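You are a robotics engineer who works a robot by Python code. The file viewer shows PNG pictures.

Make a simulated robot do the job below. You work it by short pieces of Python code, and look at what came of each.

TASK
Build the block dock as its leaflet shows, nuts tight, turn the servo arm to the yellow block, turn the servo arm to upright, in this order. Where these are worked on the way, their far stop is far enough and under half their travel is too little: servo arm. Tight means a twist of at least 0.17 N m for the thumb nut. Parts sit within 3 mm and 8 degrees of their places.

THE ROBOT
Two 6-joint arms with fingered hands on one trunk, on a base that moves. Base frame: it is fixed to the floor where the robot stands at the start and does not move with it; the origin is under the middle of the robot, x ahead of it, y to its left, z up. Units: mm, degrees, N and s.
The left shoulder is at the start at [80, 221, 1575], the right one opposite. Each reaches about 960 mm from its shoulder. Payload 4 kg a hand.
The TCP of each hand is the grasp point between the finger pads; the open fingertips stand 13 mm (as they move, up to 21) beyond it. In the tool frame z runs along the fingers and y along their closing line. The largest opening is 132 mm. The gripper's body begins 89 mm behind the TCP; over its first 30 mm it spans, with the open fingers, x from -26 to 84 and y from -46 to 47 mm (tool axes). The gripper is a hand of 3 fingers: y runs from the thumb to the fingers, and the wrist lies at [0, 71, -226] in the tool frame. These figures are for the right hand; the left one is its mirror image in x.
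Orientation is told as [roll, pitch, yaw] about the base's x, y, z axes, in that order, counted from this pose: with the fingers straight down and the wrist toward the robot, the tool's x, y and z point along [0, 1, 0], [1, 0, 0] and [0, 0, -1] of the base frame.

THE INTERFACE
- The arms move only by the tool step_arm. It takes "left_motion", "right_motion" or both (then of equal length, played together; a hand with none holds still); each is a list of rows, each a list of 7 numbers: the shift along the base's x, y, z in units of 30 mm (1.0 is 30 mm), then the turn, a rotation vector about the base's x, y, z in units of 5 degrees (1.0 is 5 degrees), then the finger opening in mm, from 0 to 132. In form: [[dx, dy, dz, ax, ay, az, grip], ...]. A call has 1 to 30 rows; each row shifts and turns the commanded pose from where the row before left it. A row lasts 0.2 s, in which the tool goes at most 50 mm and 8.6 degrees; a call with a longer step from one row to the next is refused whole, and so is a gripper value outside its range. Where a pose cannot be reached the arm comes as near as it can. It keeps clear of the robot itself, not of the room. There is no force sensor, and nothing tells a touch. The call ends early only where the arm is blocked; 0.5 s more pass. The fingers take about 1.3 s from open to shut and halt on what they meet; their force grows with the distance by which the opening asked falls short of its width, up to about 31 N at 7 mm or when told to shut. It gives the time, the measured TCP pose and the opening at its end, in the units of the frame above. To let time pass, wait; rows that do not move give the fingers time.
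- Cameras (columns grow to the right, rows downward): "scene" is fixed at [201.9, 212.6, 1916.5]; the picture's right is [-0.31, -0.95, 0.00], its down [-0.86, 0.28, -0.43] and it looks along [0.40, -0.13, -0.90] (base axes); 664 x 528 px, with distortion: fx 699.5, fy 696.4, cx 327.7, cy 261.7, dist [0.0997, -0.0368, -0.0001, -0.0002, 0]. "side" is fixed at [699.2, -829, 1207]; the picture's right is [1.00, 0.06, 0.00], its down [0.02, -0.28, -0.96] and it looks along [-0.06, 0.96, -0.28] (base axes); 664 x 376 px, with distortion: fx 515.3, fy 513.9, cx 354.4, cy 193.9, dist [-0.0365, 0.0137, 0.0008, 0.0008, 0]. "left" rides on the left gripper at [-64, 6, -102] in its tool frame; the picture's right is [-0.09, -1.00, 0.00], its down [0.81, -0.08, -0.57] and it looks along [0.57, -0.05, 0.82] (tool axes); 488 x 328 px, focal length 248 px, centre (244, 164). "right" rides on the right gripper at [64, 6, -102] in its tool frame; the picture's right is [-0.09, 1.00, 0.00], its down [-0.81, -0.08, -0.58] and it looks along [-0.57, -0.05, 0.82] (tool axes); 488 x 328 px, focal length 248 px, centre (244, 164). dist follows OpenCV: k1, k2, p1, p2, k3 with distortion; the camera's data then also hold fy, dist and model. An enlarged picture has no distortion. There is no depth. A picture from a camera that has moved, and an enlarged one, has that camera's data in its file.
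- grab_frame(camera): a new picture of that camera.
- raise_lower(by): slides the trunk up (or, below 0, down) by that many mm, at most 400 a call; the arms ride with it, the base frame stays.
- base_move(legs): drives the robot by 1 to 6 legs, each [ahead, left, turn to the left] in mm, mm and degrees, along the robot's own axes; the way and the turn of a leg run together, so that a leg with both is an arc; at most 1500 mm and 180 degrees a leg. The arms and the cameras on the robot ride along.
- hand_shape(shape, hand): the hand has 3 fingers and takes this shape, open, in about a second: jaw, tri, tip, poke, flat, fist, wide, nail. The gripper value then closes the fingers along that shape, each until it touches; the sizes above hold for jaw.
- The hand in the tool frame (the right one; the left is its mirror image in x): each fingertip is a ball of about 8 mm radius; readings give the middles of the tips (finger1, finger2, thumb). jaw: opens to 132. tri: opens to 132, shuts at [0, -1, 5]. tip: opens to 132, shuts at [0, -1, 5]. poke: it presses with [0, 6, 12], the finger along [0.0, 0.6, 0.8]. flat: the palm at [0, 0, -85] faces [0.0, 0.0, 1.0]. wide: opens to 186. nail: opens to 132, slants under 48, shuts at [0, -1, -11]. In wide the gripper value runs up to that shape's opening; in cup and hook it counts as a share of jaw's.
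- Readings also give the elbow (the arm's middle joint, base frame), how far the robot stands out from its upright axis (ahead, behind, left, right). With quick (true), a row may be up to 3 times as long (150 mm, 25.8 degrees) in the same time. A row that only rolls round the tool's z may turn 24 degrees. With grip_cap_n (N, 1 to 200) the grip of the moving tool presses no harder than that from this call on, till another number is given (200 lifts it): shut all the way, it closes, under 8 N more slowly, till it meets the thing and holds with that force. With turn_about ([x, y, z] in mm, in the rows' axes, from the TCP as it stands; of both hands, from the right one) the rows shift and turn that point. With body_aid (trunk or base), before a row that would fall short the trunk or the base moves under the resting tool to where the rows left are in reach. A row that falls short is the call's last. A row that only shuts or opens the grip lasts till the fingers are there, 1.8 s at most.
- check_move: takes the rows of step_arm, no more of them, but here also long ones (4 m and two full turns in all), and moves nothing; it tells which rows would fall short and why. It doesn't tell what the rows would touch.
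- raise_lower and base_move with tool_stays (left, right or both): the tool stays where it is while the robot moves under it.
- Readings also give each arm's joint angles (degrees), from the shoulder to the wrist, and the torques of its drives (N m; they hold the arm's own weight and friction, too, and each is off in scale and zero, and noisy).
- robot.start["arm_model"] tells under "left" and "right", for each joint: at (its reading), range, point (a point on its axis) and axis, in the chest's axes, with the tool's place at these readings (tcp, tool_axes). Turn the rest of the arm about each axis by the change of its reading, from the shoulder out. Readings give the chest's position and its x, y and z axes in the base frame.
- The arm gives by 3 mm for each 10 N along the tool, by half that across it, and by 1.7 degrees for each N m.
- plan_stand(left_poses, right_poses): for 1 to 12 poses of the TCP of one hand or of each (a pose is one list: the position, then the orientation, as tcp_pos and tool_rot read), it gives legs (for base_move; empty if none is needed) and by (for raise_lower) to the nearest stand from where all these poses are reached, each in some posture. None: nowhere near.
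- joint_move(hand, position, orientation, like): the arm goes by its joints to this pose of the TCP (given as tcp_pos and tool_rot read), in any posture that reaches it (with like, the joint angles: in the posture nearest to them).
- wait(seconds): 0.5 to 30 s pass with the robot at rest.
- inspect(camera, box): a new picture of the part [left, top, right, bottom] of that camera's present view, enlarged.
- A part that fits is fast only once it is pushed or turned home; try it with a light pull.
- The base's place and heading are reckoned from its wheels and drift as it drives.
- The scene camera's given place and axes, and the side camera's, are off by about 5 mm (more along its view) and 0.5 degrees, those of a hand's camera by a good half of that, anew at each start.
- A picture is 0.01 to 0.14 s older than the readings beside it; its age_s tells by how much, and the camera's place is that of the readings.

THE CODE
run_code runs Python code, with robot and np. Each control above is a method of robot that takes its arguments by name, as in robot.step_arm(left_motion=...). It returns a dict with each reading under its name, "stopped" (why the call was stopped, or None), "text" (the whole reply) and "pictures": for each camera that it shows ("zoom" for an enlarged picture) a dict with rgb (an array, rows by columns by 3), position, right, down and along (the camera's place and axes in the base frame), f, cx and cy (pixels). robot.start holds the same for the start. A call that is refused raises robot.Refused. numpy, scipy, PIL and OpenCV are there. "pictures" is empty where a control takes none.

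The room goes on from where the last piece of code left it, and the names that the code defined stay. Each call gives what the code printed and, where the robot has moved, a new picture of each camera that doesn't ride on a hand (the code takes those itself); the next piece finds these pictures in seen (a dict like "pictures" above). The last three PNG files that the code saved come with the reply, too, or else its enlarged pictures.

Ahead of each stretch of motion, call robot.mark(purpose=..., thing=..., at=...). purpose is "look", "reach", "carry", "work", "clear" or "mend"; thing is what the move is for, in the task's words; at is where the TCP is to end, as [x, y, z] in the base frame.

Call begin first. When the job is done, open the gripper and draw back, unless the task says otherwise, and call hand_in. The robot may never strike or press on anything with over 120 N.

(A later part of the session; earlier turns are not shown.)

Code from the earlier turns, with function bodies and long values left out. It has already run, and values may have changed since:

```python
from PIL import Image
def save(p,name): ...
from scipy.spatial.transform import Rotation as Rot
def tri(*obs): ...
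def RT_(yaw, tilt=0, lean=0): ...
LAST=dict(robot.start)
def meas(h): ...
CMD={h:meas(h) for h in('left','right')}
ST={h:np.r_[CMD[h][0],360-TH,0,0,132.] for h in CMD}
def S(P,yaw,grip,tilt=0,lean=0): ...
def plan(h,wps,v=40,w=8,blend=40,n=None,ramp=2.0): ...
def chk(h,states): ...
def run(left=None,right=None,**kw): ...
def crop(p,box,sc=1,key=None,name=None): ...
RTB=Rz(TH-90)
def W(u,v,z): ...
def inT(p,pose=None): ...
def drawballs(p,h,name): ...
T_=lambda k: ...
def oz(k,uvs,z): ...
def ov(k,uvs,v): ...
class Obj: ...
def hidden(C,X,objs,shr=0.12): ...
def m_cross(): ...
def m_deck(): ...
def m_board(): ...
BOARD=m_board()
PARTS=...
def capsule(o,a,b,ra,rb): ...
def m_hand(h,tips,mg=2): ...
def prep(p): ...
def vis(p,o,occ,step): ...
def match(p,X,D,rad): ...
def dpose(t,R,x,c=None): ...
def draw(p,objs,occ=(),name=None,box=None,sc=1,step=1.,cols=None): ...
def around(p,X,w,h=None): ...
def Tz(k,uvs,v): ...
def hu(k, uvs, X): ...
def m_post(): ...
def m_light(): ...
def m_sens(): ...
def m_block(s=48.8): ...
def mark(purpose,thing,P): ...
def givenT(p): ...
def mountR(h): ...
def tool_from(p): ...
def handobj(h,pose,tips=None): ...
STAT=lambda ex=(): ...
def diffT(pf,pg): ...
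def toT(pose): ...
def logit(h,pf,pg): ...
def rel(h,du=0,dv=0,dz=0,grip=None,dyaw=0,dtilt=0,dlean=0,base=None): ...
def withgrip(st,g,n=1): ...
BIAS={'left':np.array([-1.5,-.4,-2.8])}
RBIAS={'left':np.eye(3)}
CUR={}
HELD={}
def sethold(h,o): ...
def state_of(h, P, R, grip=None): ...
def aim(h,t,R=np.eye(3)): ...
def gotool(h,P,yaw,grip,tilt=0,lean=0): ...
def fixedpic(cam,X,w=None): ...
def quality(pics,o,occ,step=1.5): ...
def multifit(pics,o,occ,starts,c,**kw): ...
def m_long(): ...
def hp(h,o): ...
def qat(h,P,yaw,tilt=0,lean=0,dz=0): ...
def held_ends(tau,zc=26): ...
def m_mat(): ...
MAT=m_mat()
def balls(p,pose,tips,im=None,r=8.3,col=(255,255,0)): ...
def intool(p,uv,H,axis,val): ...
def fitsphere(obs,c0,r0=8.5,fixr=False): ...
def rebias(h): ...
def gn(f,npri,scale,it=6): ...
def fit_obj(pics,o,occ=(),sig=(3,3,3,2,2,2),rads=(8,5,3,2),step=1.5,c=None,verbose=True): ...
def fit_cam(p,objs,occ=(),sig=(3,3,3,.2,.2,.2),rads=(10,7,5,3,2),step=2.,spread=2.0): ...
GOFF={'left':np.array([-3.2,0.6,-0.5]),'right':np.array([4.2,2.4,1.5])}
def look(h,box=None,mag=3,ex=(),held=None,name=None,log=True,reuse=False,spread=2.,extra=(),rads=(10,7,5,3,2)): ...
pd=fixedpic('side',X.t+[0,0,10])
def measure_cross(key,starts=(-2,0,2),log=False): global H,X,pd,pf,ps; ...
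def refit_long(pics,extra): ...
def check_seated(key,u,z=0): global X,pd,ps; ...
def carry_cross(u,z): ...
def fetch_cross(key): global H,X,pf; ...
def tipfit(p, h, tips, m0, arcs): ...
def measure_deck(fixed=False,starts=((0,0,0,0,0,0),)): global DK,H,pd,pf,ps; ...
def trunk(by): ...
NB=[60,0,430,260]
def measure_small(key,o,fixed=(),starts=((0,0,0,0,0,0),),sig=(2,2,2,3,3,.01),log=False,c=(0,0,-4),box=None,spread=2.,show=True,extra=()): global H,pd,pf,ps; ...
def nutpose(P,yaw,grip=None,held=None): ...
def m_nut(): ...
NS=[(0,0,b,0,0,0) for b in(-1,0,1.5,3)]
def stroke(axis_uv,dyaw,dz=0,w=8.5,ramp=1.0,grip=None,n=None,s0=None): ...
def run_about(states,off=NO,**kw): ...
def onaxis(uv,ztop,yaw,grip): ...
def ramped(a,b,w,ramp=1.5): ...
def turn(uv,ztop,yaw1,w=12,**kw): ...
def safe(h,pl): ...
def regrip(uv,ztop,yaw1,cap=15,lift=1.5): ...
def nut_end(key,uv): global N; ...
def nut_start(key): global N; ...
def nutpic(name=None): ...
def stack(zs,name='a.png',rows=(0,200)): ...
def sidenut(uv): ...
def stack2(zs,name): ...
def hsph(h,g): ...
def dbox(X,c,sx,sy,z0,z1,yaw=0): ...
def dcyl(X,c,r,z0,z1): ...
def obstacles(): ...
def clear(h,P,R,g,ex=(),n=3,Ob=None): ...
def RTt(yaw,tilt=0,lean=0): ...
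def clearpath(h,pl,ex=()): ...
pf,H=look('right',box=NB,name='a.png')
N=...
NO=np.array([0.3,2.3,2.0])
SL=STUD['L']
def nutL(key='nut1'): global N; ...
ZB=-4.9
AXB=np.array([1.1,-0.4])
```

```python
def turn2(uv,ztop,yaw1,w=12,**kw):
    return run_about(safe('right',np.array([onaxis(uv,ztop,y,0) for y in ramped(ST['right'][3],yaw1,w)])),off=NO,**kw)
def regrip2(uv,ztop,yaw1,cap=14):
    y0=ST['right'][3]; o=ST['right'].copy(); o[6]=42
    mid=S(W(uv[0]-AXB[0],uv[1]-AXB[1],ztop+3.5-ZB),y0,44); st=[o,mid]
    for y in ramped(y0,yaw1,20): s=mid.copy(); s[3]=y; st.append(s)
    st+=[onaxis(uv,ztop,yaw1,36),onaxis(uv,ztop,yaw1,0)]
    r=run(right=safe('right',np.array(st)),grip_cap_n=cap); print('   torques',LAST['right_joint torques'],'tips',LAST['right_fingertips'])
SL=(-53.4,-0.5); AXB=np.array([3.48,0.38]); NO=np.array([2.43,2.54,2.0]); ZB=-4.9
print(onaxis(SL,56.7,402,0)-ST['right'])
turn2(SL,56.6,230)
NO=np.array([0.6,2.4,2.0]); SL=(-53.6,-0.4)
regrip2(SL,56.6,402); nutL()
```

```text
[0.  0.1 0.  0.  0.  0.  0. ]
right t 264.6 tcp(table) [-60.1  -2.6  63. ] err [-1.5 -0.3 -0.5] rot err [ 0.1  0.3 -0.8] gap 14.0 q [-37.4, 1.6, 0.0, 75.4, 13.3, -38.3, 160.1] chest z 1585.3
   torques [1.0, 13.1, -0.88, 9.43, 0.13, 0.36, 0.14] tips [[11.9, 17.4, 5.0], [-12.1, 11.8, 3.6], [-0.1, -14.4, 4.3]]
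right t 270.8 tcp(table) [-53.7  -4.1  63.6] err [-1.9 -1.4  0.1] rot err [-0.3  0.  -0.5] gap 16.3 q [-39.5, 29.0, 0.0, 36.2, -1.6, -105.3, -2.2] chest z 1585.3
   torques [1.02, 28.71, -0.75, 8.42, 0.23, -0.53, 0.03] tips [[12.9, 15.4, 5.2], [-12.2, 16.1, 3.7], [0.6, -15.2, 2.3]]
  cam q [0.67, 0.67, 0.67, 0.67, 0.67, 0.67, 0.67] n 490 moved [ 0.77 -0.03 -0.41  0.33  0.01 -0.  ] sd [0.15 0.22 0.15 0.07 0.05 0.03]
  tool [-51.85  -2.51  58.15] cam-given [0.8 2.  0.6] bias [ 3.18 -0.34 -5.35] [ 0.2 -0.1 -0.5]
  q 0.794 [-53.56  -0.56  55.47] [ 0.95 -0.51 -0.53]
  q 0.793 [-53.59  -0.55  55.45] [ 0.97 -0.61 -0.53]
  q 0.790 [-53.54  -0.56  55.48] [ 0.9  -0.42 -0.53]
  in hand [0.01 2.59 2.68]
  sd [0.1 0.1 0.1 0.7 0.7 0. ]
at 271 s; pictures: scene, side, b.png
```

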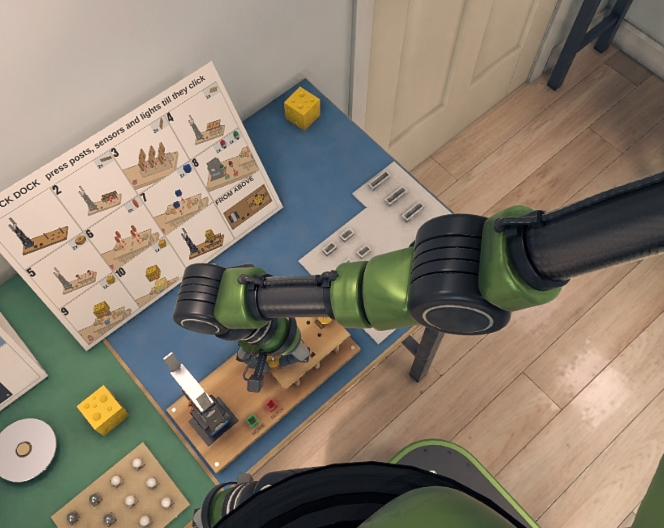

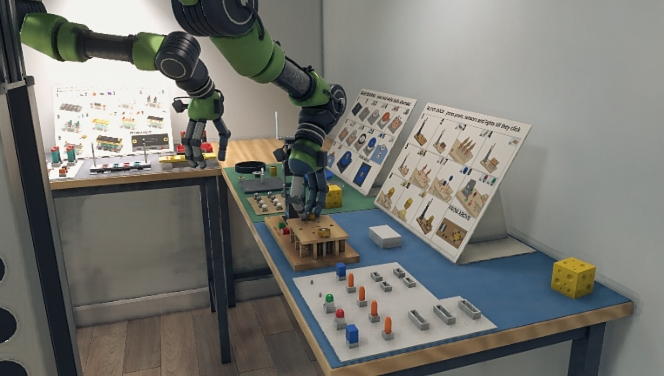

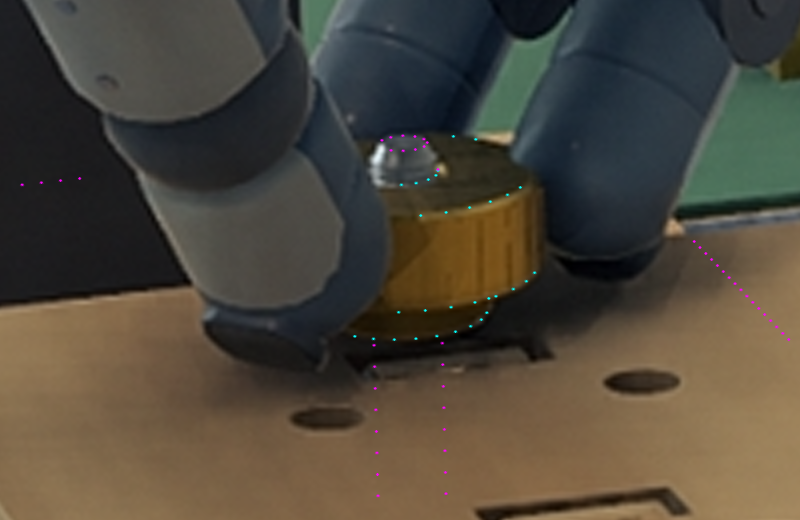

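```python
NO=np.array([0.1,2.55,2.0]); AXB=np.array([3.2,-0.3]); SL=(-53.56,-0.55); print(onaxis(SL,56.6,402,0)-ST['right'])
h1=nutpic()
turn2(SL,56.3,230,grip_cap_n=18)
h2=nutpic(); stack([h1,h2])
GOFF['right']=np.array([5,0.5,1.2]); pf,H=look('right',box=NB,ex=('nut1',),held=N); print(H.R.T@(np.array([*SL,55])-H.t))
```

```text
[ 0.1 -0.   0.   0.   0.   0.   0. ]
right t 274.7 tcp(table) [-57.4   2.8  63.8] err [ 1.5 -1.3  0.6] rot err [ 0.2 -0.1 -0.6] gap 15.4 q [-37.0, 1.7, 0.0, 75.3, 13.3, -38.3, 159.5] chest z 1584.7
   torques [-3.81, 14.09, -0.59, 9.73, 1.49, 0.17, 1.29] tips [[12.5, 11.9, 4.4], [-12.3, 17.8, 5.9], [0.2, -14.5, 3.0]]
  cam q [0.74, 0.74, 0.74, 0.74, 0.74, 0.58, 0.18] n 529 moved [ 1.01  1.43  0.78  0.36 -0.08  0.19] sd [0.14 0.17 0.14 0.07 0.05 0.03]
  tool [-54.57   3.27  59.17] cam-given [6.  1.9 2. ] bias [ 4.21  1.96 -4.03] [ 0.5  0.1 -0.5]
[-2.3  3.3  4.1]
at 275 s; pictures: scene, side, a.png
```

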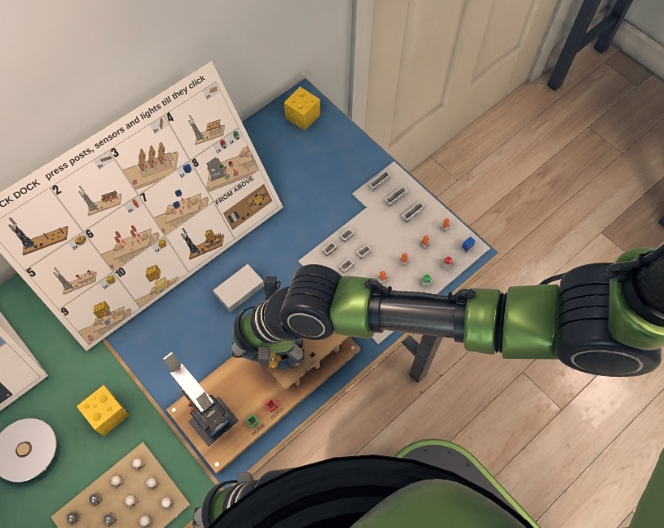

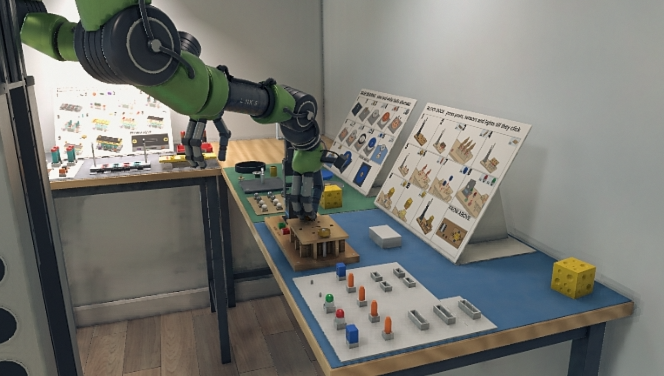

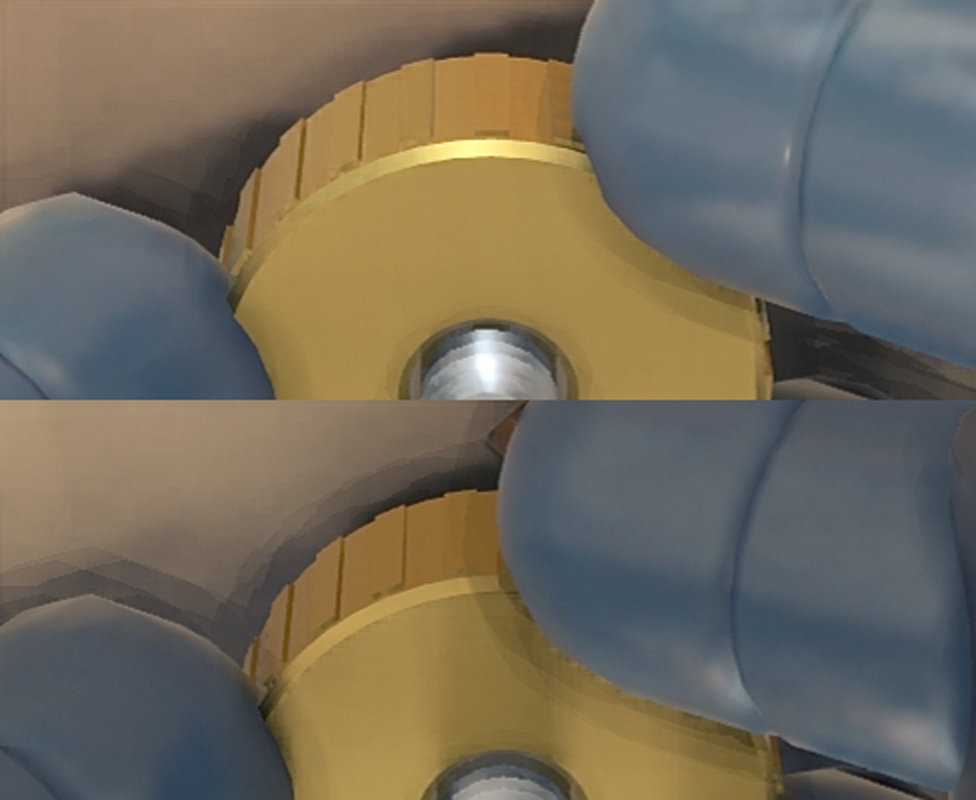

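```python
NO=np.array([0.9,2.55,2.0])
regrip2(SL,56.2,402,cap=26); r0=Rot.from_matrix(meas('right')[1]@CMD['right'][1].T).as_rotvec(degrees=True)
s1=sidenut(SL); h1=nutpic(); nutL()
turn2(SL,56.2,375,w=8)
s2=sidenut(SL); h2=nutpic()
GOFF['right']=np.array([0.5,2.5,0.8]); pf,H=look('right',box=NB,ex=('nut1',),held=N); print(H.R.T@(np.array([*SL,55])-H.t))
stack([h1,h2]); stack2([s1,s2],'b.png')
```

```text
right t 280.3 tcp(table) [-54.2  -3.3  62.8] err [-1.8 -0.2 -0.3] rot err [ 0.   0.  -1.1] gap 14.3 q [-39.3, 28.8, 0.0, 36.5, -1.6, -105.1, -2.1] chest z 1585.1
   torques [-0.19, 27.74, -0.33, 9.2, 0.4, -0.34, -0.11] tips [[12.5, 15.4, 5.2], [-11.8, 13.5, 5.3], [-0.3, -15.1, 3.2]]
  cam q [0.67, 0.67, 0.67, 0.67, 0.67, 0.67, 0.56] n 485 moved [ 0.22 -0.47 -0.4   0.29  0.07  0.07] sd [0.14 0.21 0.15 0.07 0.05 0.03]
  tool [-50.82  -1.05  57.68] cam-given [0.2 1.5 0.6] bias [ 3.56  0.5  -5.42] [ 0.3  0.3 -0.9]
  q 0.796 [-53.49  -0.6   55.21] [ 1.06 -0.3  -0.87]
  q 0.746 [-53.44  -0.35  55.42] [-0.25  0.55 -0.88]
  q 0.746 [-53.43  -0.35  55.42] [-0.25  0.54 -0.88]
  in hand [1.72 2.07 2.48]
  sd [0.1 0.1 0.2 0.7 0.8 0. ]
right t 281.8 tcp(table) [-57.9  -4.2  62.6] err [-1.7  2.6 -0.5] rot err [-0.2 -0.1  0. ] gap 14.3 q [-36.1, 27.7, 0.0, 38.3, 13.4, -103.9, 19.4] chest z 1585.5
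   torques [4.43, 25.94, -1.53, 8.11, -0.03, -0.28, 0.53] tips [[13.0, 13.3, 4.1], [-11.4, 14.8, 5.2], [-0.3, -15.1, 3.2]]
  cam q [0.66, 0.66, 0.66, 0.66, 0.65, 0.6, 0.44] n 470 moved [-0.02 -0.38  0.19  0.28  0.06  0.26] sd [0.15 0.3  0.13 0.09 0.06 0.05]
  tool [-54.17  -2.48  58.17] cam-given [0.5 2.1 1. ] bias [ 1.06  0.   -4.93] [ 0.1 -0.1  0.3]
[-1.1  1.7  3.2]
at 282 s; pictures: scene, side, a.png, b.png
```

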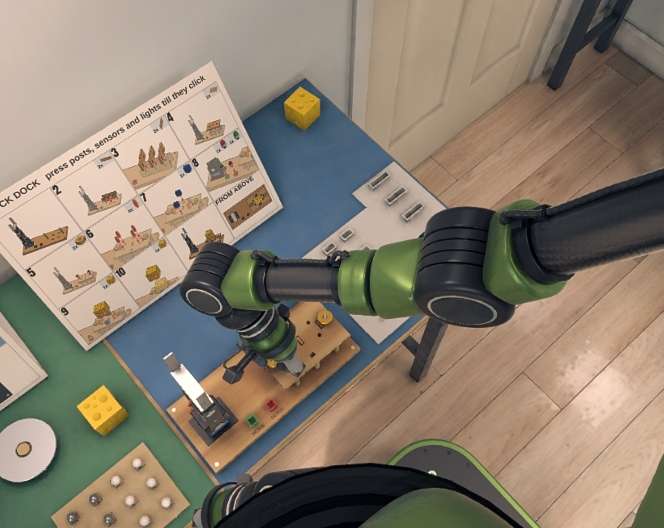

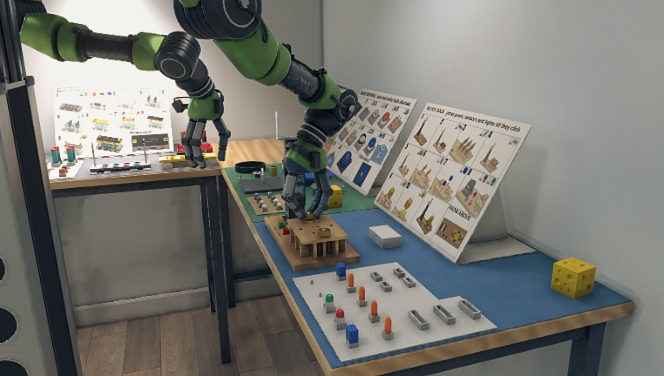

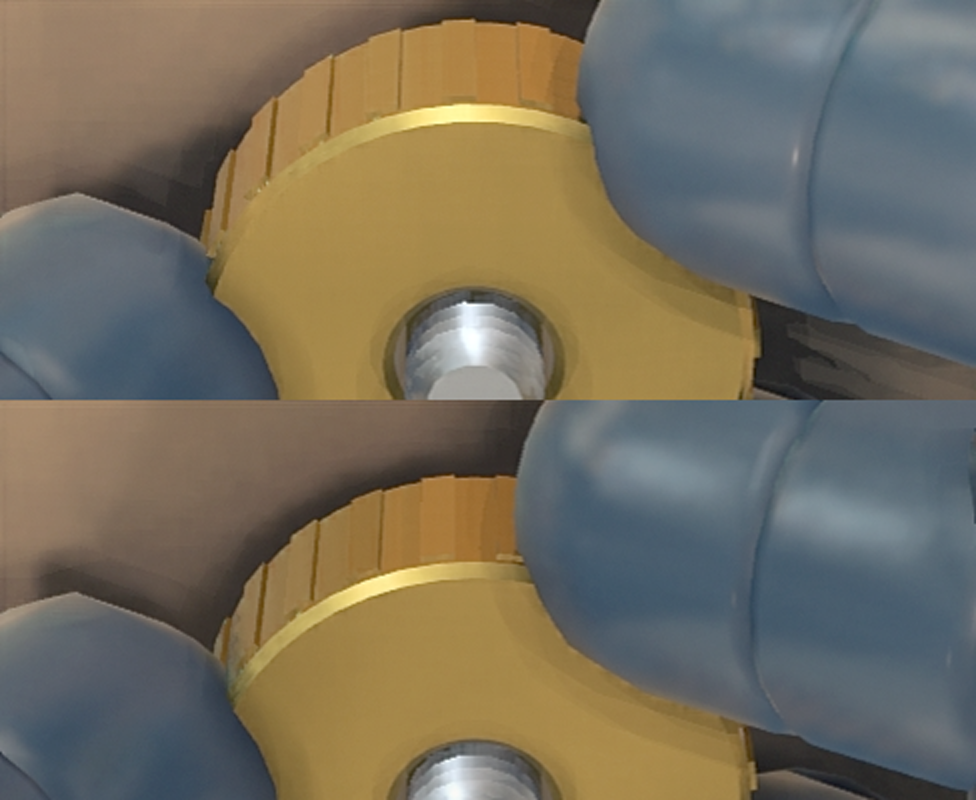

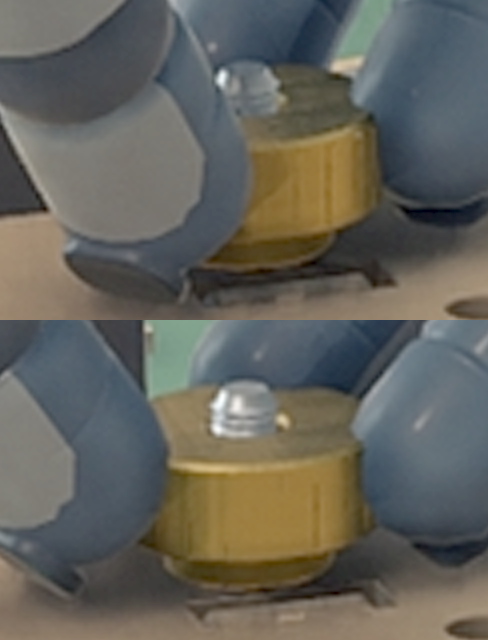

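```python
PARTS['nut1']=N.at(np.array([-53.6,-0.5,55.1]),np.eye(3))
def hsph(h,g):
    out=[]
    ys=(g/2+8,g/2+8,-g/2-9) if np.isscalar(g) else g
    sx=1 if h=='right' else -1
    for t,r0,sg in (([12*sx,ys[0],5],8.2,1),([-12*sx,ys[1],5],8.2,1),([0,ys[2],4],9,-1)):
        t=np.array(t,float); gg=abs(t[1])
        dip=t+[0,sg*(13-0.12*gg),-16]; pip=np.array([t[0],sg*(31+0.55*gg),-44]); bs=np.array([t[0],sg*34,-90])
        for a,b,ra,rb in((t,dip,r0,10),(dip,pip,10,13),(pip,bs,13,14)):
            for s in np.linspace(0,1,8): out.append([*(a+(b-a)*s),ra+(rb-ra)*s])
        out.append([*(t+[0,sg*1,7]),3.5])
    for x in(-8,8):
        for y in(-28,0,28):
            for z in(-105,-130): out.append([x,y,z,21])
    for x in(40,64): out.append([sx*x,6,-112,23])
    for f in np.linspace(0,1,5): out.append([0,71*f,-150-76*f,45])
    return np.array(out)
HOLES={'RF':(30.4,-14.15),'RB':(30.4,13.85),'LF':(-30.0,-14.15),'LB':(-30.0,13.85)}
PO=np.array([6.2,0,0])
for hk,hv in HOLES.items():
    Ob=obstacles()
    for k2,v2 in HOLES.items():
        if k2!=hk: Ob[k2]=lambda X,t=(v2[0],v2[1],66):np.minimum(dcyl(X,t,4.85,42,61),dcyl(X,t,3.6,42,66))
    print(hk)
    for yaw in range(230,530,15):
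        R=RTt(yaw); P=np.array([*hv,60.5])-R@PO
        res={}
        for g in((9.5,3,-10),10,18):
            for d,k in clear('right',P,R,g,('deck','board','table'),6,Ob): res[k]=min(res.get(k,99),d)
        q=qat('right',P+[0,0,20],yaw)
        print('  ',yaw,sorted(res.items(),key=lambda x:x[1])[:3],None if q is None else q[4:])
```

```text
RF
   230 [('nut2', -0.2), ('studR', 8.8), ('RB', 13.5)] [-45. 144.]
   245 [('nut2', -3.4), ('studR', 5.4), ('RB', 15.9)] [-53. 124.]
   260 [('nut2', -7.5), ('studR', 0.7), ('RB', 13.0)] [-63. 108.]
   275 [('nut2', -7.7), ('studR', -3.6), ('RB', 10.1)] [-74.  94.]
   290 [('nut2', -7.7), ('studR', -4.3), ('RB', 7.2)] [-83.  82.]
   305 [('nut2', -7.2), ('studR', -1.0), ('RB', 3.5)] [-92.  71.]
   320 [('nut2', -7.5), ('RB', -1.5), ('studR', -0.7)] [-100.   59.]
   335 [('nut2', -10.0), ('RB', -6.9), ('studR', -6.5)] [-106.   47.]
   350 [('nut2', -10.0), ('studR', -8.7), ('RB', -8.6)] [-111.   34.]
   365 [('nut2', -8.8), ('studR', -4.5), ('RB', -4.2)] [-114.   21.]
   380 [('nut2', -7.7), ('RB', -4.3), ('studR', -2.6)] [-116.    7.]
   395 [('RB', -10.6), ('nut2', -7.7), ('studR', -0.7)] [-116.   -6.]
   410 [('RB', -10.0), ('nut2', -6.0), ('studR', 3.2)] [-114.  -20.]
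   425 [('RB', -5.8), ('nut2', -4.4), ('studR', 4.4)] [-111.  -33.]
   440 [('nut2', -7.5), ('RB', -4.0), ('studR', -0.3)] [-106.  -45.]
   455 [('nut2', -7.6), ('studR', -4.4), ('RB', -1.9)] [-100.  -57.]
   470 [('nut2', -7.6), ('studR', -5.0), ('RB', 1.9)] [-93. -69.]
   485 [('nut2', -7.5), ('studR', -1.3), ('RB', 2.6)] [-85. -80.]
   500 [('nut2', -3.8), ('RB', -2.3), ('studR', 4.1)] [-75. -92.]
   515 [('RB', -7.4), ('nut2', 1.1), ('studR', 9.7)] [ -66. -104.]
RB
   230 [('RF', -10.0), ('nut2', -7.7), ('studR', -4.1)] [-46. 142.]
   245 [('nut2', -7.0), ('RF', -5.8), ('studR', -0.6)] [-54. 122.]
   260 [('nut2', -7.7), ('RF', -4.0), ('studR', -1.2)] [-64. 106.]
   275 [('nut2', -10.0), ('studR', -7.1), ('RF', -1.9)] [-74.  93.]
   290 [('nut2', -10.0), ('studR', -8.3), ('RF', 1.9)] [-84.  81.]
   305 [('nut2', -8.4), ('studR', -4.2), ('RF', 2.6)] [-92.  69.]
   320 [('nut2', -7.7), ('studR', -2.6), ('RF', -2.3)] [-99.  57.]
   335 [('nut2', -7.7), ('RF', -7.4), ('studR', -0.5)] [-105.   45.]
   350 [('RF', -9.5), ('nut2', -5.7), ('studR', 3.5)] [-110.   32.]
   365 [('nut2', -4.7), ('RF', -4.1), ('studR', 4.0)] [-112.   19.]
   380 [('nut2', -7.5), ('studR', -0.7), ('RF', 2.2)] [-114.    5.]
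   395 [('nut2', -7.8), ('studR', -4.6), ('RF', 8.1)] [-113.   -8.]
   410 [('nut2', -7.5), ('studR', -4.8), ('RF', 13.5)] [-112.  -21.]
   425 [('nut2', -7.4), ('studR', -0.9), ('RF', 15.9)] [-108.  -34.]
   440 [('nut2', -3.4), ('studR', 4.6), ('RF', 13.0)] [-104.  -46.]
   455 [('nut2', 1.5), ('RF', 10.1), ('studR', 10.2)] [-98. -58.]
   470 [('nut2', 6.3), ('RF', 7.2), ('LB', 15.2)] [-91. -70.]
   485 [('RF', 3.5), ('nut2', 8.0), ('LB', 13.9)] [-82. -81.]
   500 [('RF', -1.5), ('nut2', 5.1), ('studR', 14.3)] [-73. -93.]
   515 [('RF', -6.9), ('nut2', 2.2), ('studR', 11.4)] [ -64. -106.]
LF
   230 [('nut1', -7.7), ('studL', -4.6), ('LB', 13.5)] [-42. 157.]
   245 [('nut1', -7.6), ('studL', -0.7), ('LB', 15.9)] [-49. 134.]
   260 [('nut1', -3.7), ('studL', 4.7), ('LB', 13.0)] [-58. 115.]
   275 [('nut1', 1.2), ('LB', 10.1), ('studL', 10.3)] [-68. 101.]
   290 [('nut1', 6.0), ('LB', 7.2), ('RF', 15.2)] [-78.  88.]
   305 [('LB', 3.5), ('nut1', 7.9), ('RF', 13.9)] [-87.  76.]
   320 [('LB', -1.5), ('nut1', 5.0), ('studL', 14.6)] [-95.  64.]
   335 [('LB', -6.9), ('nut1', 2.1), ('studL', 11.8)] [-101.   52.]
   350 [('LB', -8.6), ('nut1', -0.6), ('studL', 8.9)] [-107.   40.]
   365 [('LB', -4.2), ('nut1', -3.8), ('studL', 5.3)] [-110.   27.]
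   380 [('nut1', -7.8), ('LB', -4.3), ('studL', 0.5)] [-112.   14.]
   395 [('LB', -10.6), ('nut1', -7.8), ('studL', -3.5)] [-113.    0.]
   410 [('LB', -10.0), ('nut1', -7.8), ('studL', -3.9)] [-112.  -13.]
   425 [('nut1', -7.3), ('LB', -5.8), ('studL', -0.5)] [-110.  -26.]
   440 [('nut1', -7.8), ('LB', -4.0), ('studL', -1.1)] [-106.  -39.]
   455 [('nut1', -9.9), ('studL', -6.8), ('LB', -1.9)] [-101.  -51.]
   470 [('nut1', -9.9), ('studL', -8.1), ('LB', 1.9)] [-95. -63.]
   485 [('nut1', -8.7), ('studL', -4.0), ('LB', 2.6)] [-87. -74.]
   500 [('nut1', -7.8), ('LB', -2.3), ('studL', -2.2)] [-79. -86.]
   515 [('nut1', -7.8), ('LB', -7.4), ('studL', -0.2)] [-69. -98.]
LB
   230 [('LF', -10.0), ('nut1', -6.1), ('studL', 3.5)] [-43. 153.]
   245 [('LF', -5.8), ('nut1', -4.2), ('studL', 4.5)] [-49. 131.]
   260 [('nut1', -7.6), ('LF', -4.0), ('studL', -0.3)] [-59. 113.]
   275 [('nut1', -7.6), ('studL', -4.3), ('LF', -1.9)] [-68.  99.]
   290 [('nut1', -7.6), ('studL', -4.7), ('LF', 1.9)] [-78.  86.]
   305 [('nut1', -7.6), ('studL', -0.9), ('LF', 2.6)] [-87.  74.]
   320 [('nut1', -3.9), ('LF', -2.3), ('studL', 4.5)] [-94.  62.]
   335 [('LF', -7.4), ('nut1', 1.0), ('studL', 10.1)] [-100.   50.]
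   350 [('LF', -9.5), ('nut1', 5.8), ('studL', 15.3)] [-105.   37.]
   365 [('LF', -4.1), ('nut1', 8.5), ('studL', 17.6)] [-108.   24.]
   380 [('LF', 2.2), ('nut1', 5.6), ('studL', 14.7)] [-109.   11.]
   395 [('nut1', 2.7), ('LF', 8.1), ('studL', 11.8)] [-109.   -2.]
   410 [('nut1', -0.0), ('studL', 8.9), ('LF', 13.5)] [-108.  -14.]
   425 [('nut1', -3.1), ('studL', 5.4), ('LF', 15.9)] [-106.  -27.]
   440 [('nut1', -7.3), ('studL', 0.7), ('LF', 13.0)] [-103.  -39.]
   455 [('nut1', -7.8), ('studL', -3.5), ('LF', 10.1)] [-98. -52.]
   470 [('nut1', -7.8), ('studL', -4.0), ('LF', 7.2)] [-92. -63.]
   485 [('nut1', -7.3), ('studL', -0.6), ('LF', 3.5)] [-85. -75.]
   500 [('nut1', -7.2), ('LF', -1.5), ('studL', -0.9)] [-76. -87.]
   515 [('nut1', -9.9), ('LF', -6.9), ('studL', -6.6)] [ -67. -100.]
at 282 s; pictures: none, as the robot has not moved
```

```python
print(qat('right',[80,0,95],375),qat('right',[80,0,95],375,0,8),qat('right',[80,0,95],375,0,-8))
print(qat('right',[197,6,22],375),qat('right',[197,6,40],375),qat('right',[197,6,40],350),qat('right',[197,6,40],330))
for y in(430,450,475,500): print(y,qat('right',[295,6,22],y),qat('right',[347,6,22],y),qat('right',[30,-14,90],y+45))
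```

```text
[ -21.   12.   67.    4. -119.    6.] [ -20.   19.   55.    4. -122.    6.] [ -21.    7.   76.    3. -114.    6.]
[  -6.   15.   50.   -7. -105.   -9.] [  -6.   13.   57.   -7. -109.  -10.] [  -2.   13.   57.    7. -109.   11.] [   2.   11.   59.   18. -106.   27.]
430 [  1.   6.  62. -38. -84. -62.] [  9.   7.  61. -40. -80. -68.] [-40.   4.  77. -38. -92. -73.]
450 [  1.   2.  67. -42. -73. -77.] [  9.   3.  66. -43. -68. -83.] [-40.   0.  81. -40. -80. -89.]
475 [  2.  -3.  72. -43. -57. -97.] [  11.   -2.   71.  -41.  -51. -105.] [ -38.   -4.   86.  -37.  -63. -111.]
500 [   6.   -6.   76.  -34.  -40. -126.] [  15.   -5.   74.  -27.  -36. -138.] [ -35.   -8.   89.  -24.  -48. -140.]
at 282 s; pictures: none, as the robot has not moved
```

```python
BIAS['right']=np.array([3.3,0.0,-5.3]); RBIAS['right']=Rot.from_euler('z',-0.6,degrees=True).as_matrix()
def attool(Pobj,off,yaw,grip,tilt=0,lean=0,h='right'):
    return gotool(h,np.array(Pobj,float)-RTt(yaw,tilt,lean)@np.array(off,float),yaw,grip,tilt,lean)
def plan_from(h,s0,wps,**kw):
    s_=ST[h].copy(); ST[h]=s0.copy()
    try: return plan(h,wps,**kw)
    finally: ST[h]=s_
p1=PARTS['post1'].t
o=ST['right'].copy(); o[6]=42
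w1=rel('right',0,0,28,grip=42,dyaw=-10); w2=gotool('right',[120,5,92],330,26); w3=attool([p1[0],p1[1],62],PO,335,22); w4=attool([p1[0],p1[1],29],PO,335,22)
pl=plan_from('right',o,[w1,w2,w3,w4],v=34,blend=[15,40,20]); chk('right',pl); clearpath('right',pl,('table',)); safe('right',pl)
mark('clear','thumb nut',w1[:3]); run(right=np.array([o]))
mark('reach','post',w4[:3]); run(right=pl)
GOFF['right']=np.array([2,4,0.5]); pf,H=look('right',box=NB,name='a.png')
print(H.R.T@(PARTS['post1'].t-H.t))
```

```text
right 12 rows; qmin [ -35.    7.    0.   41.   14. -113.   21.] qmax [   0.   26.    0.   73.   25. -106.   41.] maxstep 8.0
  clear [('deck', (5.6, 0)), ('post1', (8.2, 11)), ('nut1', (8.7, 0)), ('studL', (17.0, 0)), ('post2', (17.0, 11))]
right t 283.5 tcp(table) [-55.2  -3.6  63.4] err [-1.1 -0.   0.3] rot err [-0.2  0.1 -0.9] gap 41.2 q [-35.9, 27.5, 0.0, 38.8, 13.7, -104.1, 19.9] chest z 1585.8
right t 286.4 tcp(table) [190.9   0.1  34.3] err [-2.1  2.5  0. ] rot err [ 0.   0.  -0.8] gap 21.4 q [0.1, 10.1, 0.0, 59.4, 16.5, -106.0, 24.4] chest z 1585.5
  cam q [0.65, 0.65, 0.65, 0.61, 0.61, 0.5, 0.21] n 358 moved [-0.61  1.53  0.07  0.26 -0.23 -0.02] sd [0.18 0.22 0.2  0.09 0.06 0.04]
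  tool [195.35   2.71  28.49] cam-given [1.4 5.5 0.6] bias [ 1.94  0.49 -5.81] [ 0.4 -0.1 -0.7]
[4.7 0.  6.4]
at 286 s; pictures: scene, side, a.png
```

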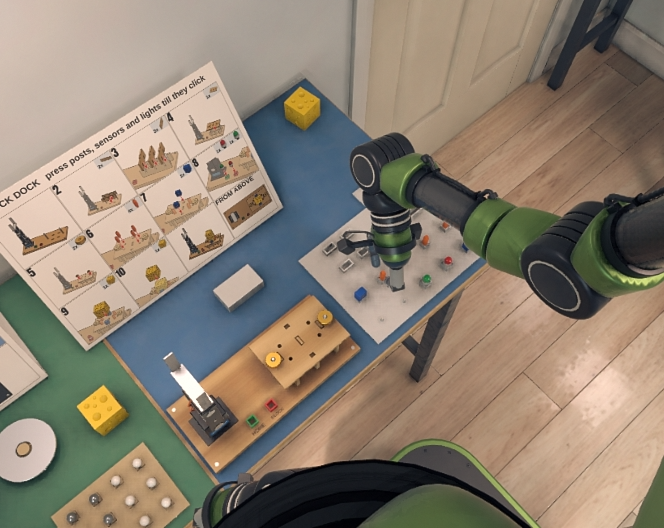

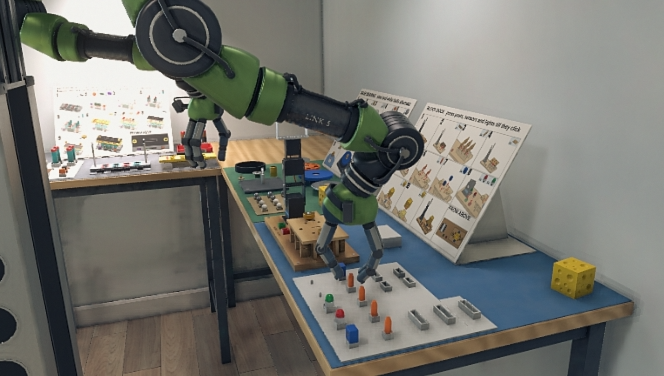

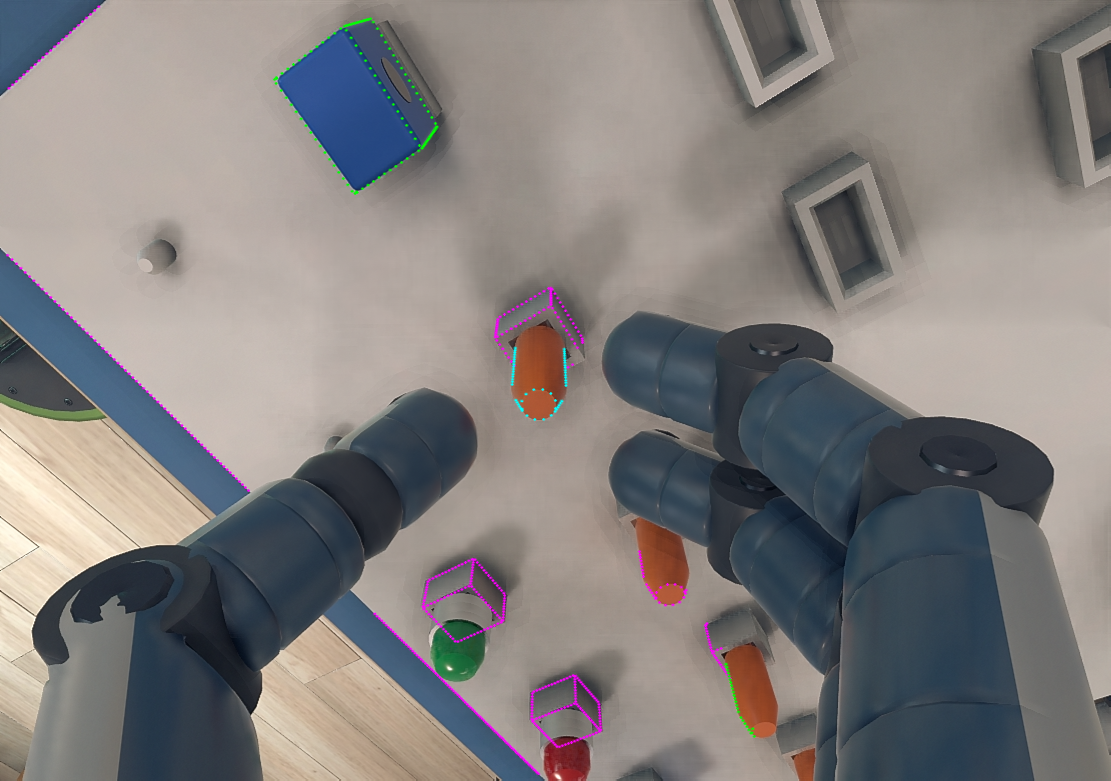

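```python
g=attool([p1[0],p1[1],16.5],PO,335,20); mark('reach','post',g[:3])
run(right=plan('right',[g],v=7))
pf,H=look('right',box=NB); print(H.R.T@(PARTS['post1'].t-H.t), LAST['right_fingertips'])
```

```text
right t 287.5 tcp(table) [195.2   0.1  22.3] err [-1.6 -0.4 -0. ] rot err [ 0.   0.  -0.8] gap 19.8 q [0.4, 11.0, 0.0, 56.1, 16.1, -103.7, 23.4] chest z 1585.5
  cam q [0.62, 0.62, 0.62, 0.62, 0.62, 0.62, 0.62] n 342 moved [-0.54 -0.04  0.81  0.24 -0.27  0.08] sd [0.17 0.18 0.2  0.08 0.07 0.05]
  tool [197.84   1.78  16.99] cam-given [1.5 4.  1.3] bias [ 3.07  0.06 -5.32] [ 0.5 -0.1 -0.7]
[ 7.4 -0.1 -5.1] [[12.1, 17.8, 4.9], [-12.7, 18.3, 4.9], [0.2, -18.9, 4.0]]
at 288 s; pictures: scene, side, 902_zoom.png, 903_zoom.png, 904_zoom.png
```

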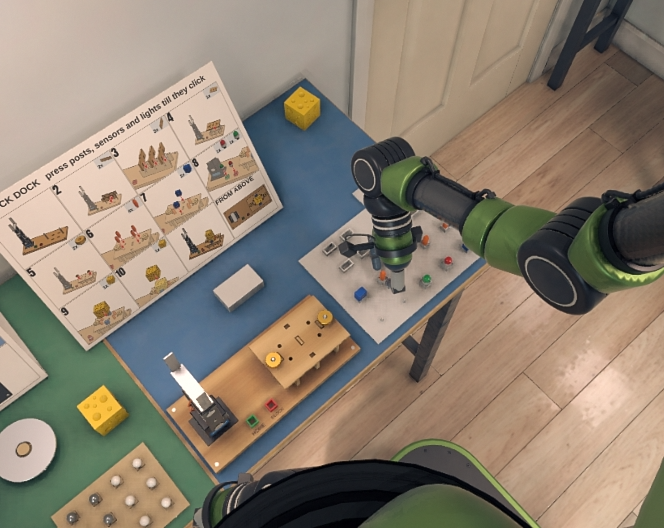

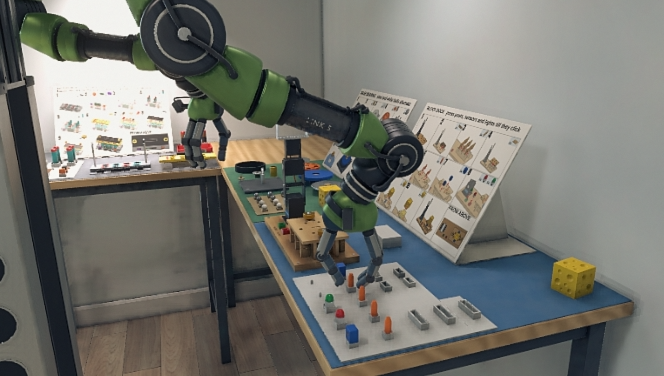

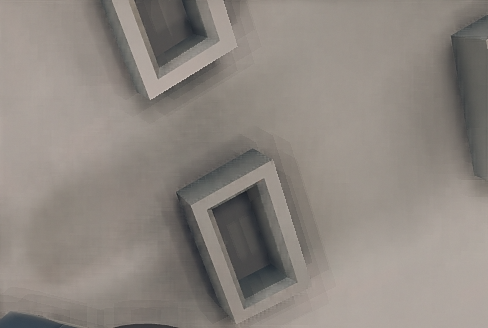

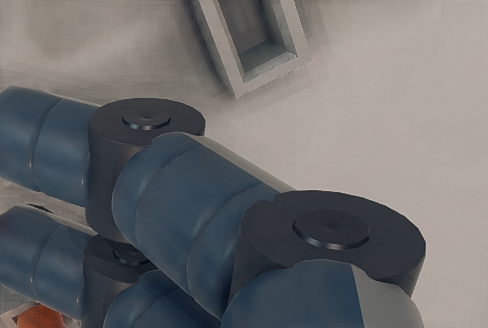

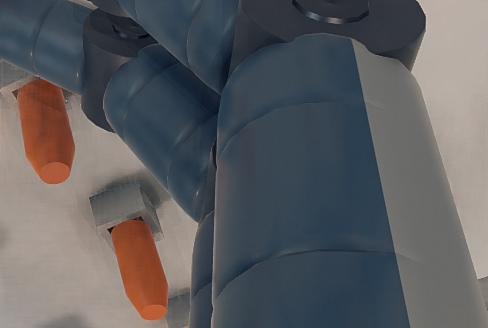

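```python
g=attool([p1[0],p1[1],16.5],PO,335,14)
run(right=withgrip(np.array([g]),0),grip_cap_n=8); print(LAST['right_fingertips'],LAST['right_joint torques'])
Pst=PARTS['post1']; HELD['right']=(np.array([6.2,0,-5.6]),RTt(335).T)
Pst=measure_small('post1',Pst,('side',),starts=[(0,0,0,0,0,0)],sig=(2,2,.3,4,4,.01),c=(0,0,-10))
```

```text
right t 289.2 tcp(table) [193.6   0.7  22.8] err [-1.5  0.1  1. ] rot err [ 0.   0.  -0.8] gap 1.2 q [0.2, 11.2, 0.0, 55.7, 16.2, -103.5, 23.5] chest z 1585.5
[[11.3, 12.3, 5.6], [-12.1, 2.2, 2.9], [-0.1, -6.6, 2.9]] [1.93, 17.71, -1.0, 6.76, 0.38, -0.65, 0.01]
  cam q [0.54, 0.54, 0.53, 0.53, 0.53, 0.53, 0.53] n 278 moved [-0.45  0.39  0.43  0.13 -0.16 -0.19] sd [0.2  0.22 0.26 0.09 0.09 0.05]
  tool [196.48   2.8   16.3 ] cam-given [1.6 4.4 0.9] bias [ 2.84  0.64 -5.52] [ 0.4 -0.  -0.8]
  q 0.261 [190.97   5.47  21.93] [ 2.16 -1.83 -0.79]
  in hand [ 6.14  0.04 -5.61]
  sd [1.  1.  0.5 5.2 5.5 0. ]
at 289 s; pictures: scene, side, a.png, b.png
```

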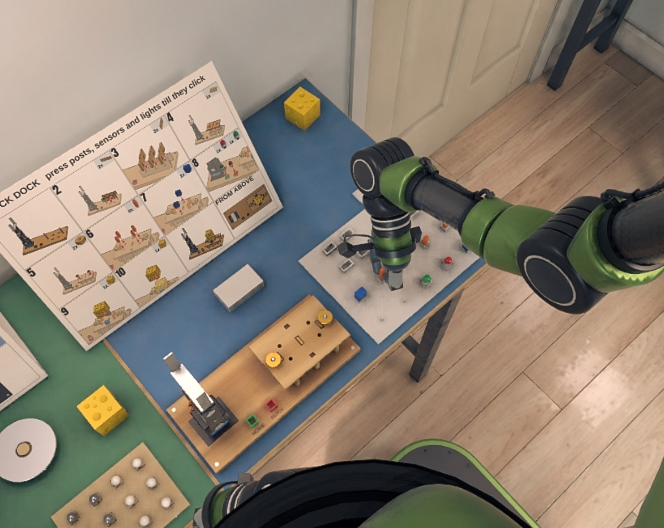

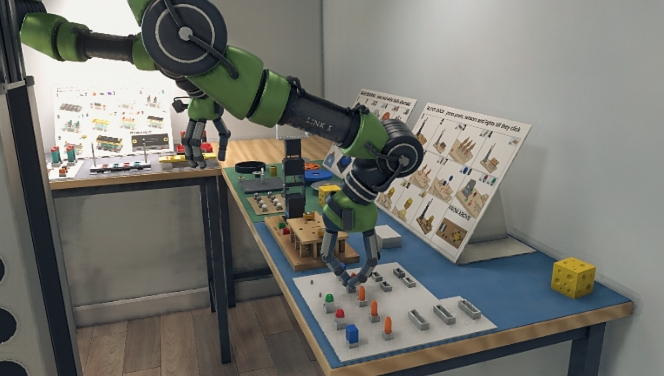

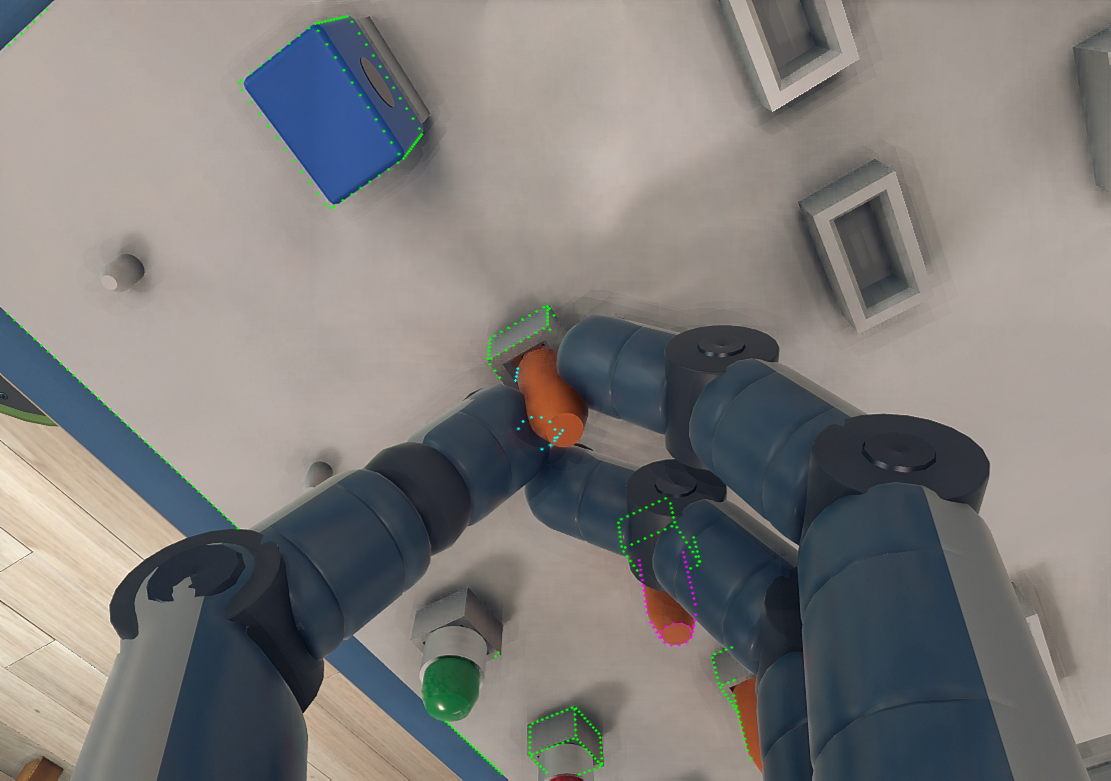

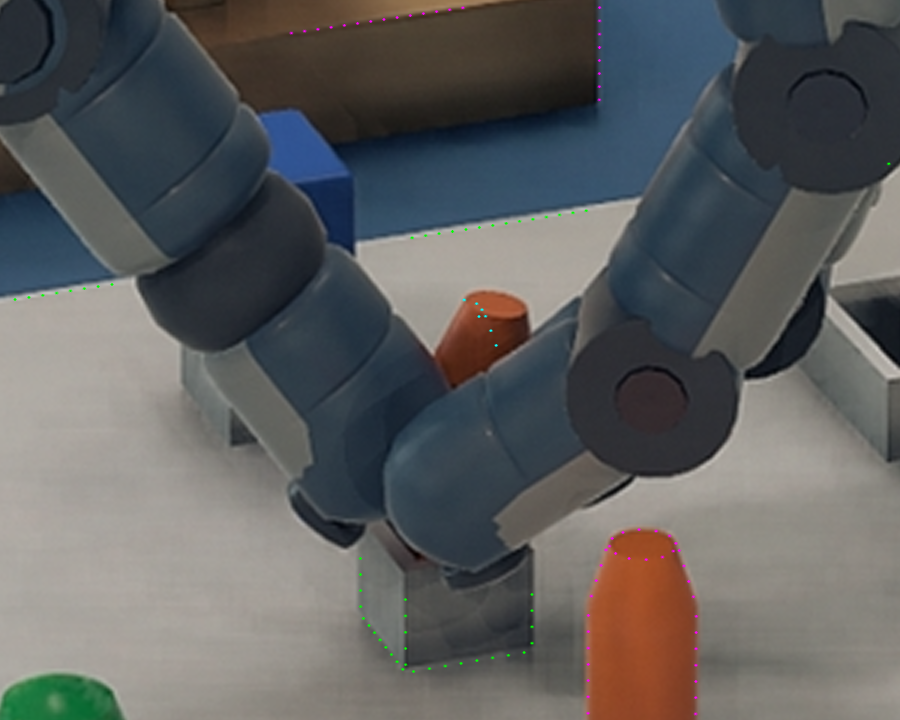

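```python
def orange(p):
    a=np.asarray(p['rgb']).astype(np.float32); r,g,b=a[...,0],a[...,1],a[...,2]
    return (r-g)/(r+g+b+30)
qd=crop(pd,around(pd,Pst.t+[0,0,-5],300,240),3)
X,e=tri((pf,(566,431)),(qd,(499,305))); print(X,e,H.R.T@(X-H.t))
m=orange(pf); Image.fromarray((m*600).clip(0,255).astype(np.uint8)[250:550,400:700]).resize((900,900)).save('c.png')
q=crop(pf,[440,280,680,500],4); save(q,'a.png')
```

```text
[192.6   9.8  22.7] [0.0, 0.0] [ 6.6  4.7 -6.3]
at 289 s; pictures: c.png, a.png
```

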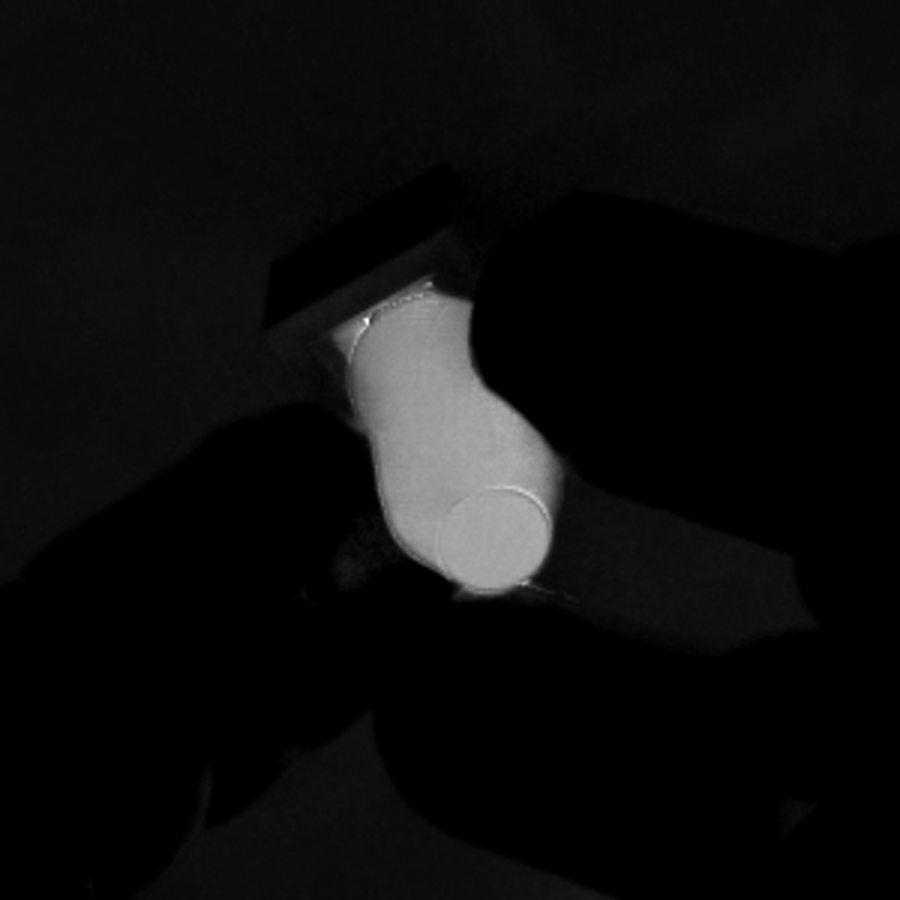

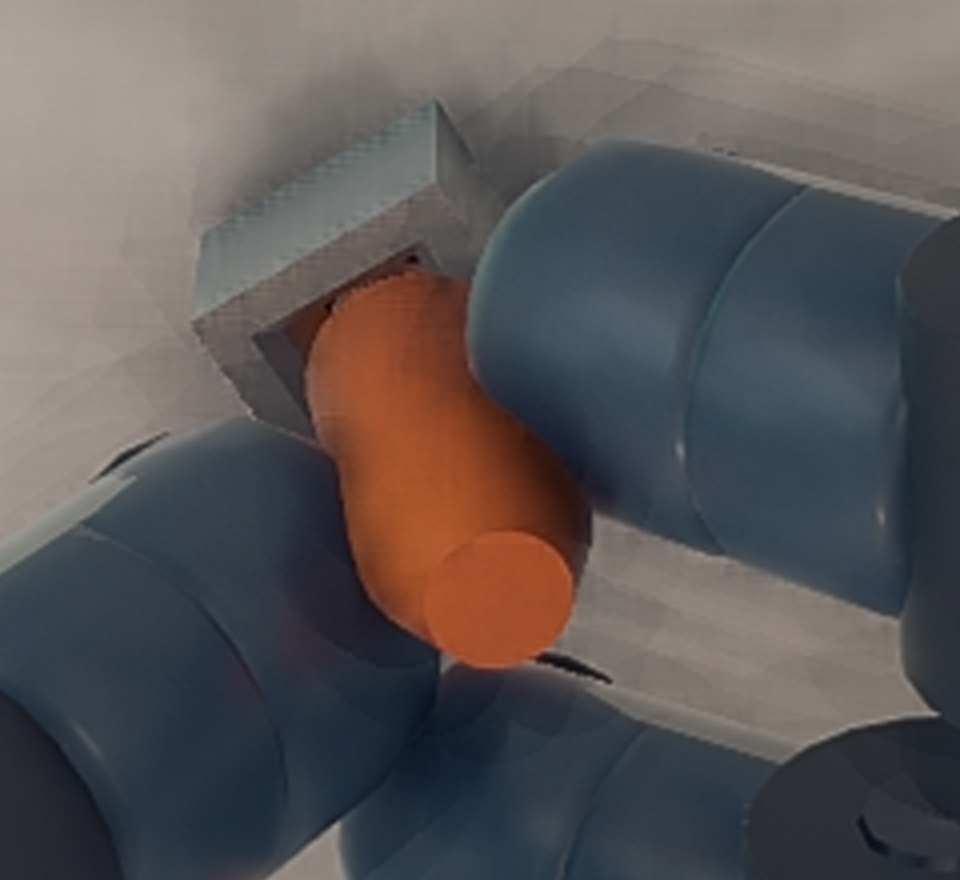

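```python
def tight(h='right',mg=-2.2):
    o=m_hand(h,LAST[h+'_fingertips'],mg); o.t,o.R=CUR[h][1].t,CUR[h][1].R; return o
def postfit(o,pics,starts=None,sig=(2,2,2,6,6,.01),occx=(),names=('a.png','b.png')):
    occ=[tight()]+list(occx)
    starts=starts or [(0,0,0,a,b,0) for a in(-5,0,5) for b in(-5,0,5)]
    o=multifit(pics,o,occ,starts,(0,0,-10),sig=sig,rads=(10,6,4,3,2),step=.7); sethold('right',o); ax=HELD['right'][1][:,2]
    print('  sd',o.sd,'axis(T)',np.degrees(o.R[:2,2]).round(1),'axis(tool)',np.degrees(ax[:2]).round(1),'foot',o.t+o.R@[0,0,-24])
    for p,nm in zip(pics,names): draw(p,[o]+list(occx),occ[:1],nm,box=around(p,o.t+[0,0,-15],220,220),sc=4,step=1.2)
    return o
d=RTt(335)@[0,-2.6,0]; g=rel('right',d[0],d[1],0)
run(right=np.array([g,g,g]),grip_cap_n=20); print(LAST['right_fingertips'],LAST['right_joint torques'])
pf,H=look('right',box=NB,ex=('post1',),held=Pst); pd=fixedpic('side',Pst.t+[0,0,-10])
Pst=Pst.at(H.t+H.R@[6.6,4.5,-6.3],H.R@Rot.from_euler('x',8,degrees=True).as_matrix()@np.diag([1,-1,-1.]))
print(H.R.T@Pst.R[:,2])
Pst=postfit(Pst,[pf,pd],occx=[MAT])
```

```text
right t 289.9 tcp(table) [192.1  -1.4  19.9] err [-1.2  0.4 -1.9] rot err [-0.  -0.1 -0.8] gap 1.1 q [0.1, 11.0, 0.0, 56.0, 16.3, -103.4, 23.7] chest z 1585.5
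[[11.3, 12.3, 5.6], [-11.9, -0.1, 1.9], [0.3, -4.8, 2.5]] [1.3, 14.16, -1.31, 7.36, 0.48, -1.15, 0.11]
  cam q [0.49, 0.49, 0.49, 0.49, 0.49, 0.32, 0.32] n 260 moved [ 0.21  0.55  1.6   0.14 -0.28  0.  ] sd [0.19 0.24 0.26 0.1  0.08 0.06]
  tool [195.28   1.73  15.72] cam-given [2.2 4.5 2.1] bias [ 2.75  1.93 -6.1 ] [ 0.4 -0.1 -0.8]
[ 0.   0.1 -1. ]
  q 0.654 [191.17   9.93  22.97] [  9.28   5.76 154.45]
  q 0.654 [191.17   9.92  22.97] [  9.29   5.73 154.52]
  q 0.654 [191.17   9.92  22.97] [  9.25   5.79 154.25]
  in hand [ 7.28  5.63 -7.2 ]
  sd [0.1 0.1 0.1 0.4 0.5 0. ] axis(T) [-1.1 10.8] axis(tool) [5.8 9.6] foot [191.6   5.4  -0.6]
at 290 s; pictures: scene, side, a.png, b.png
```

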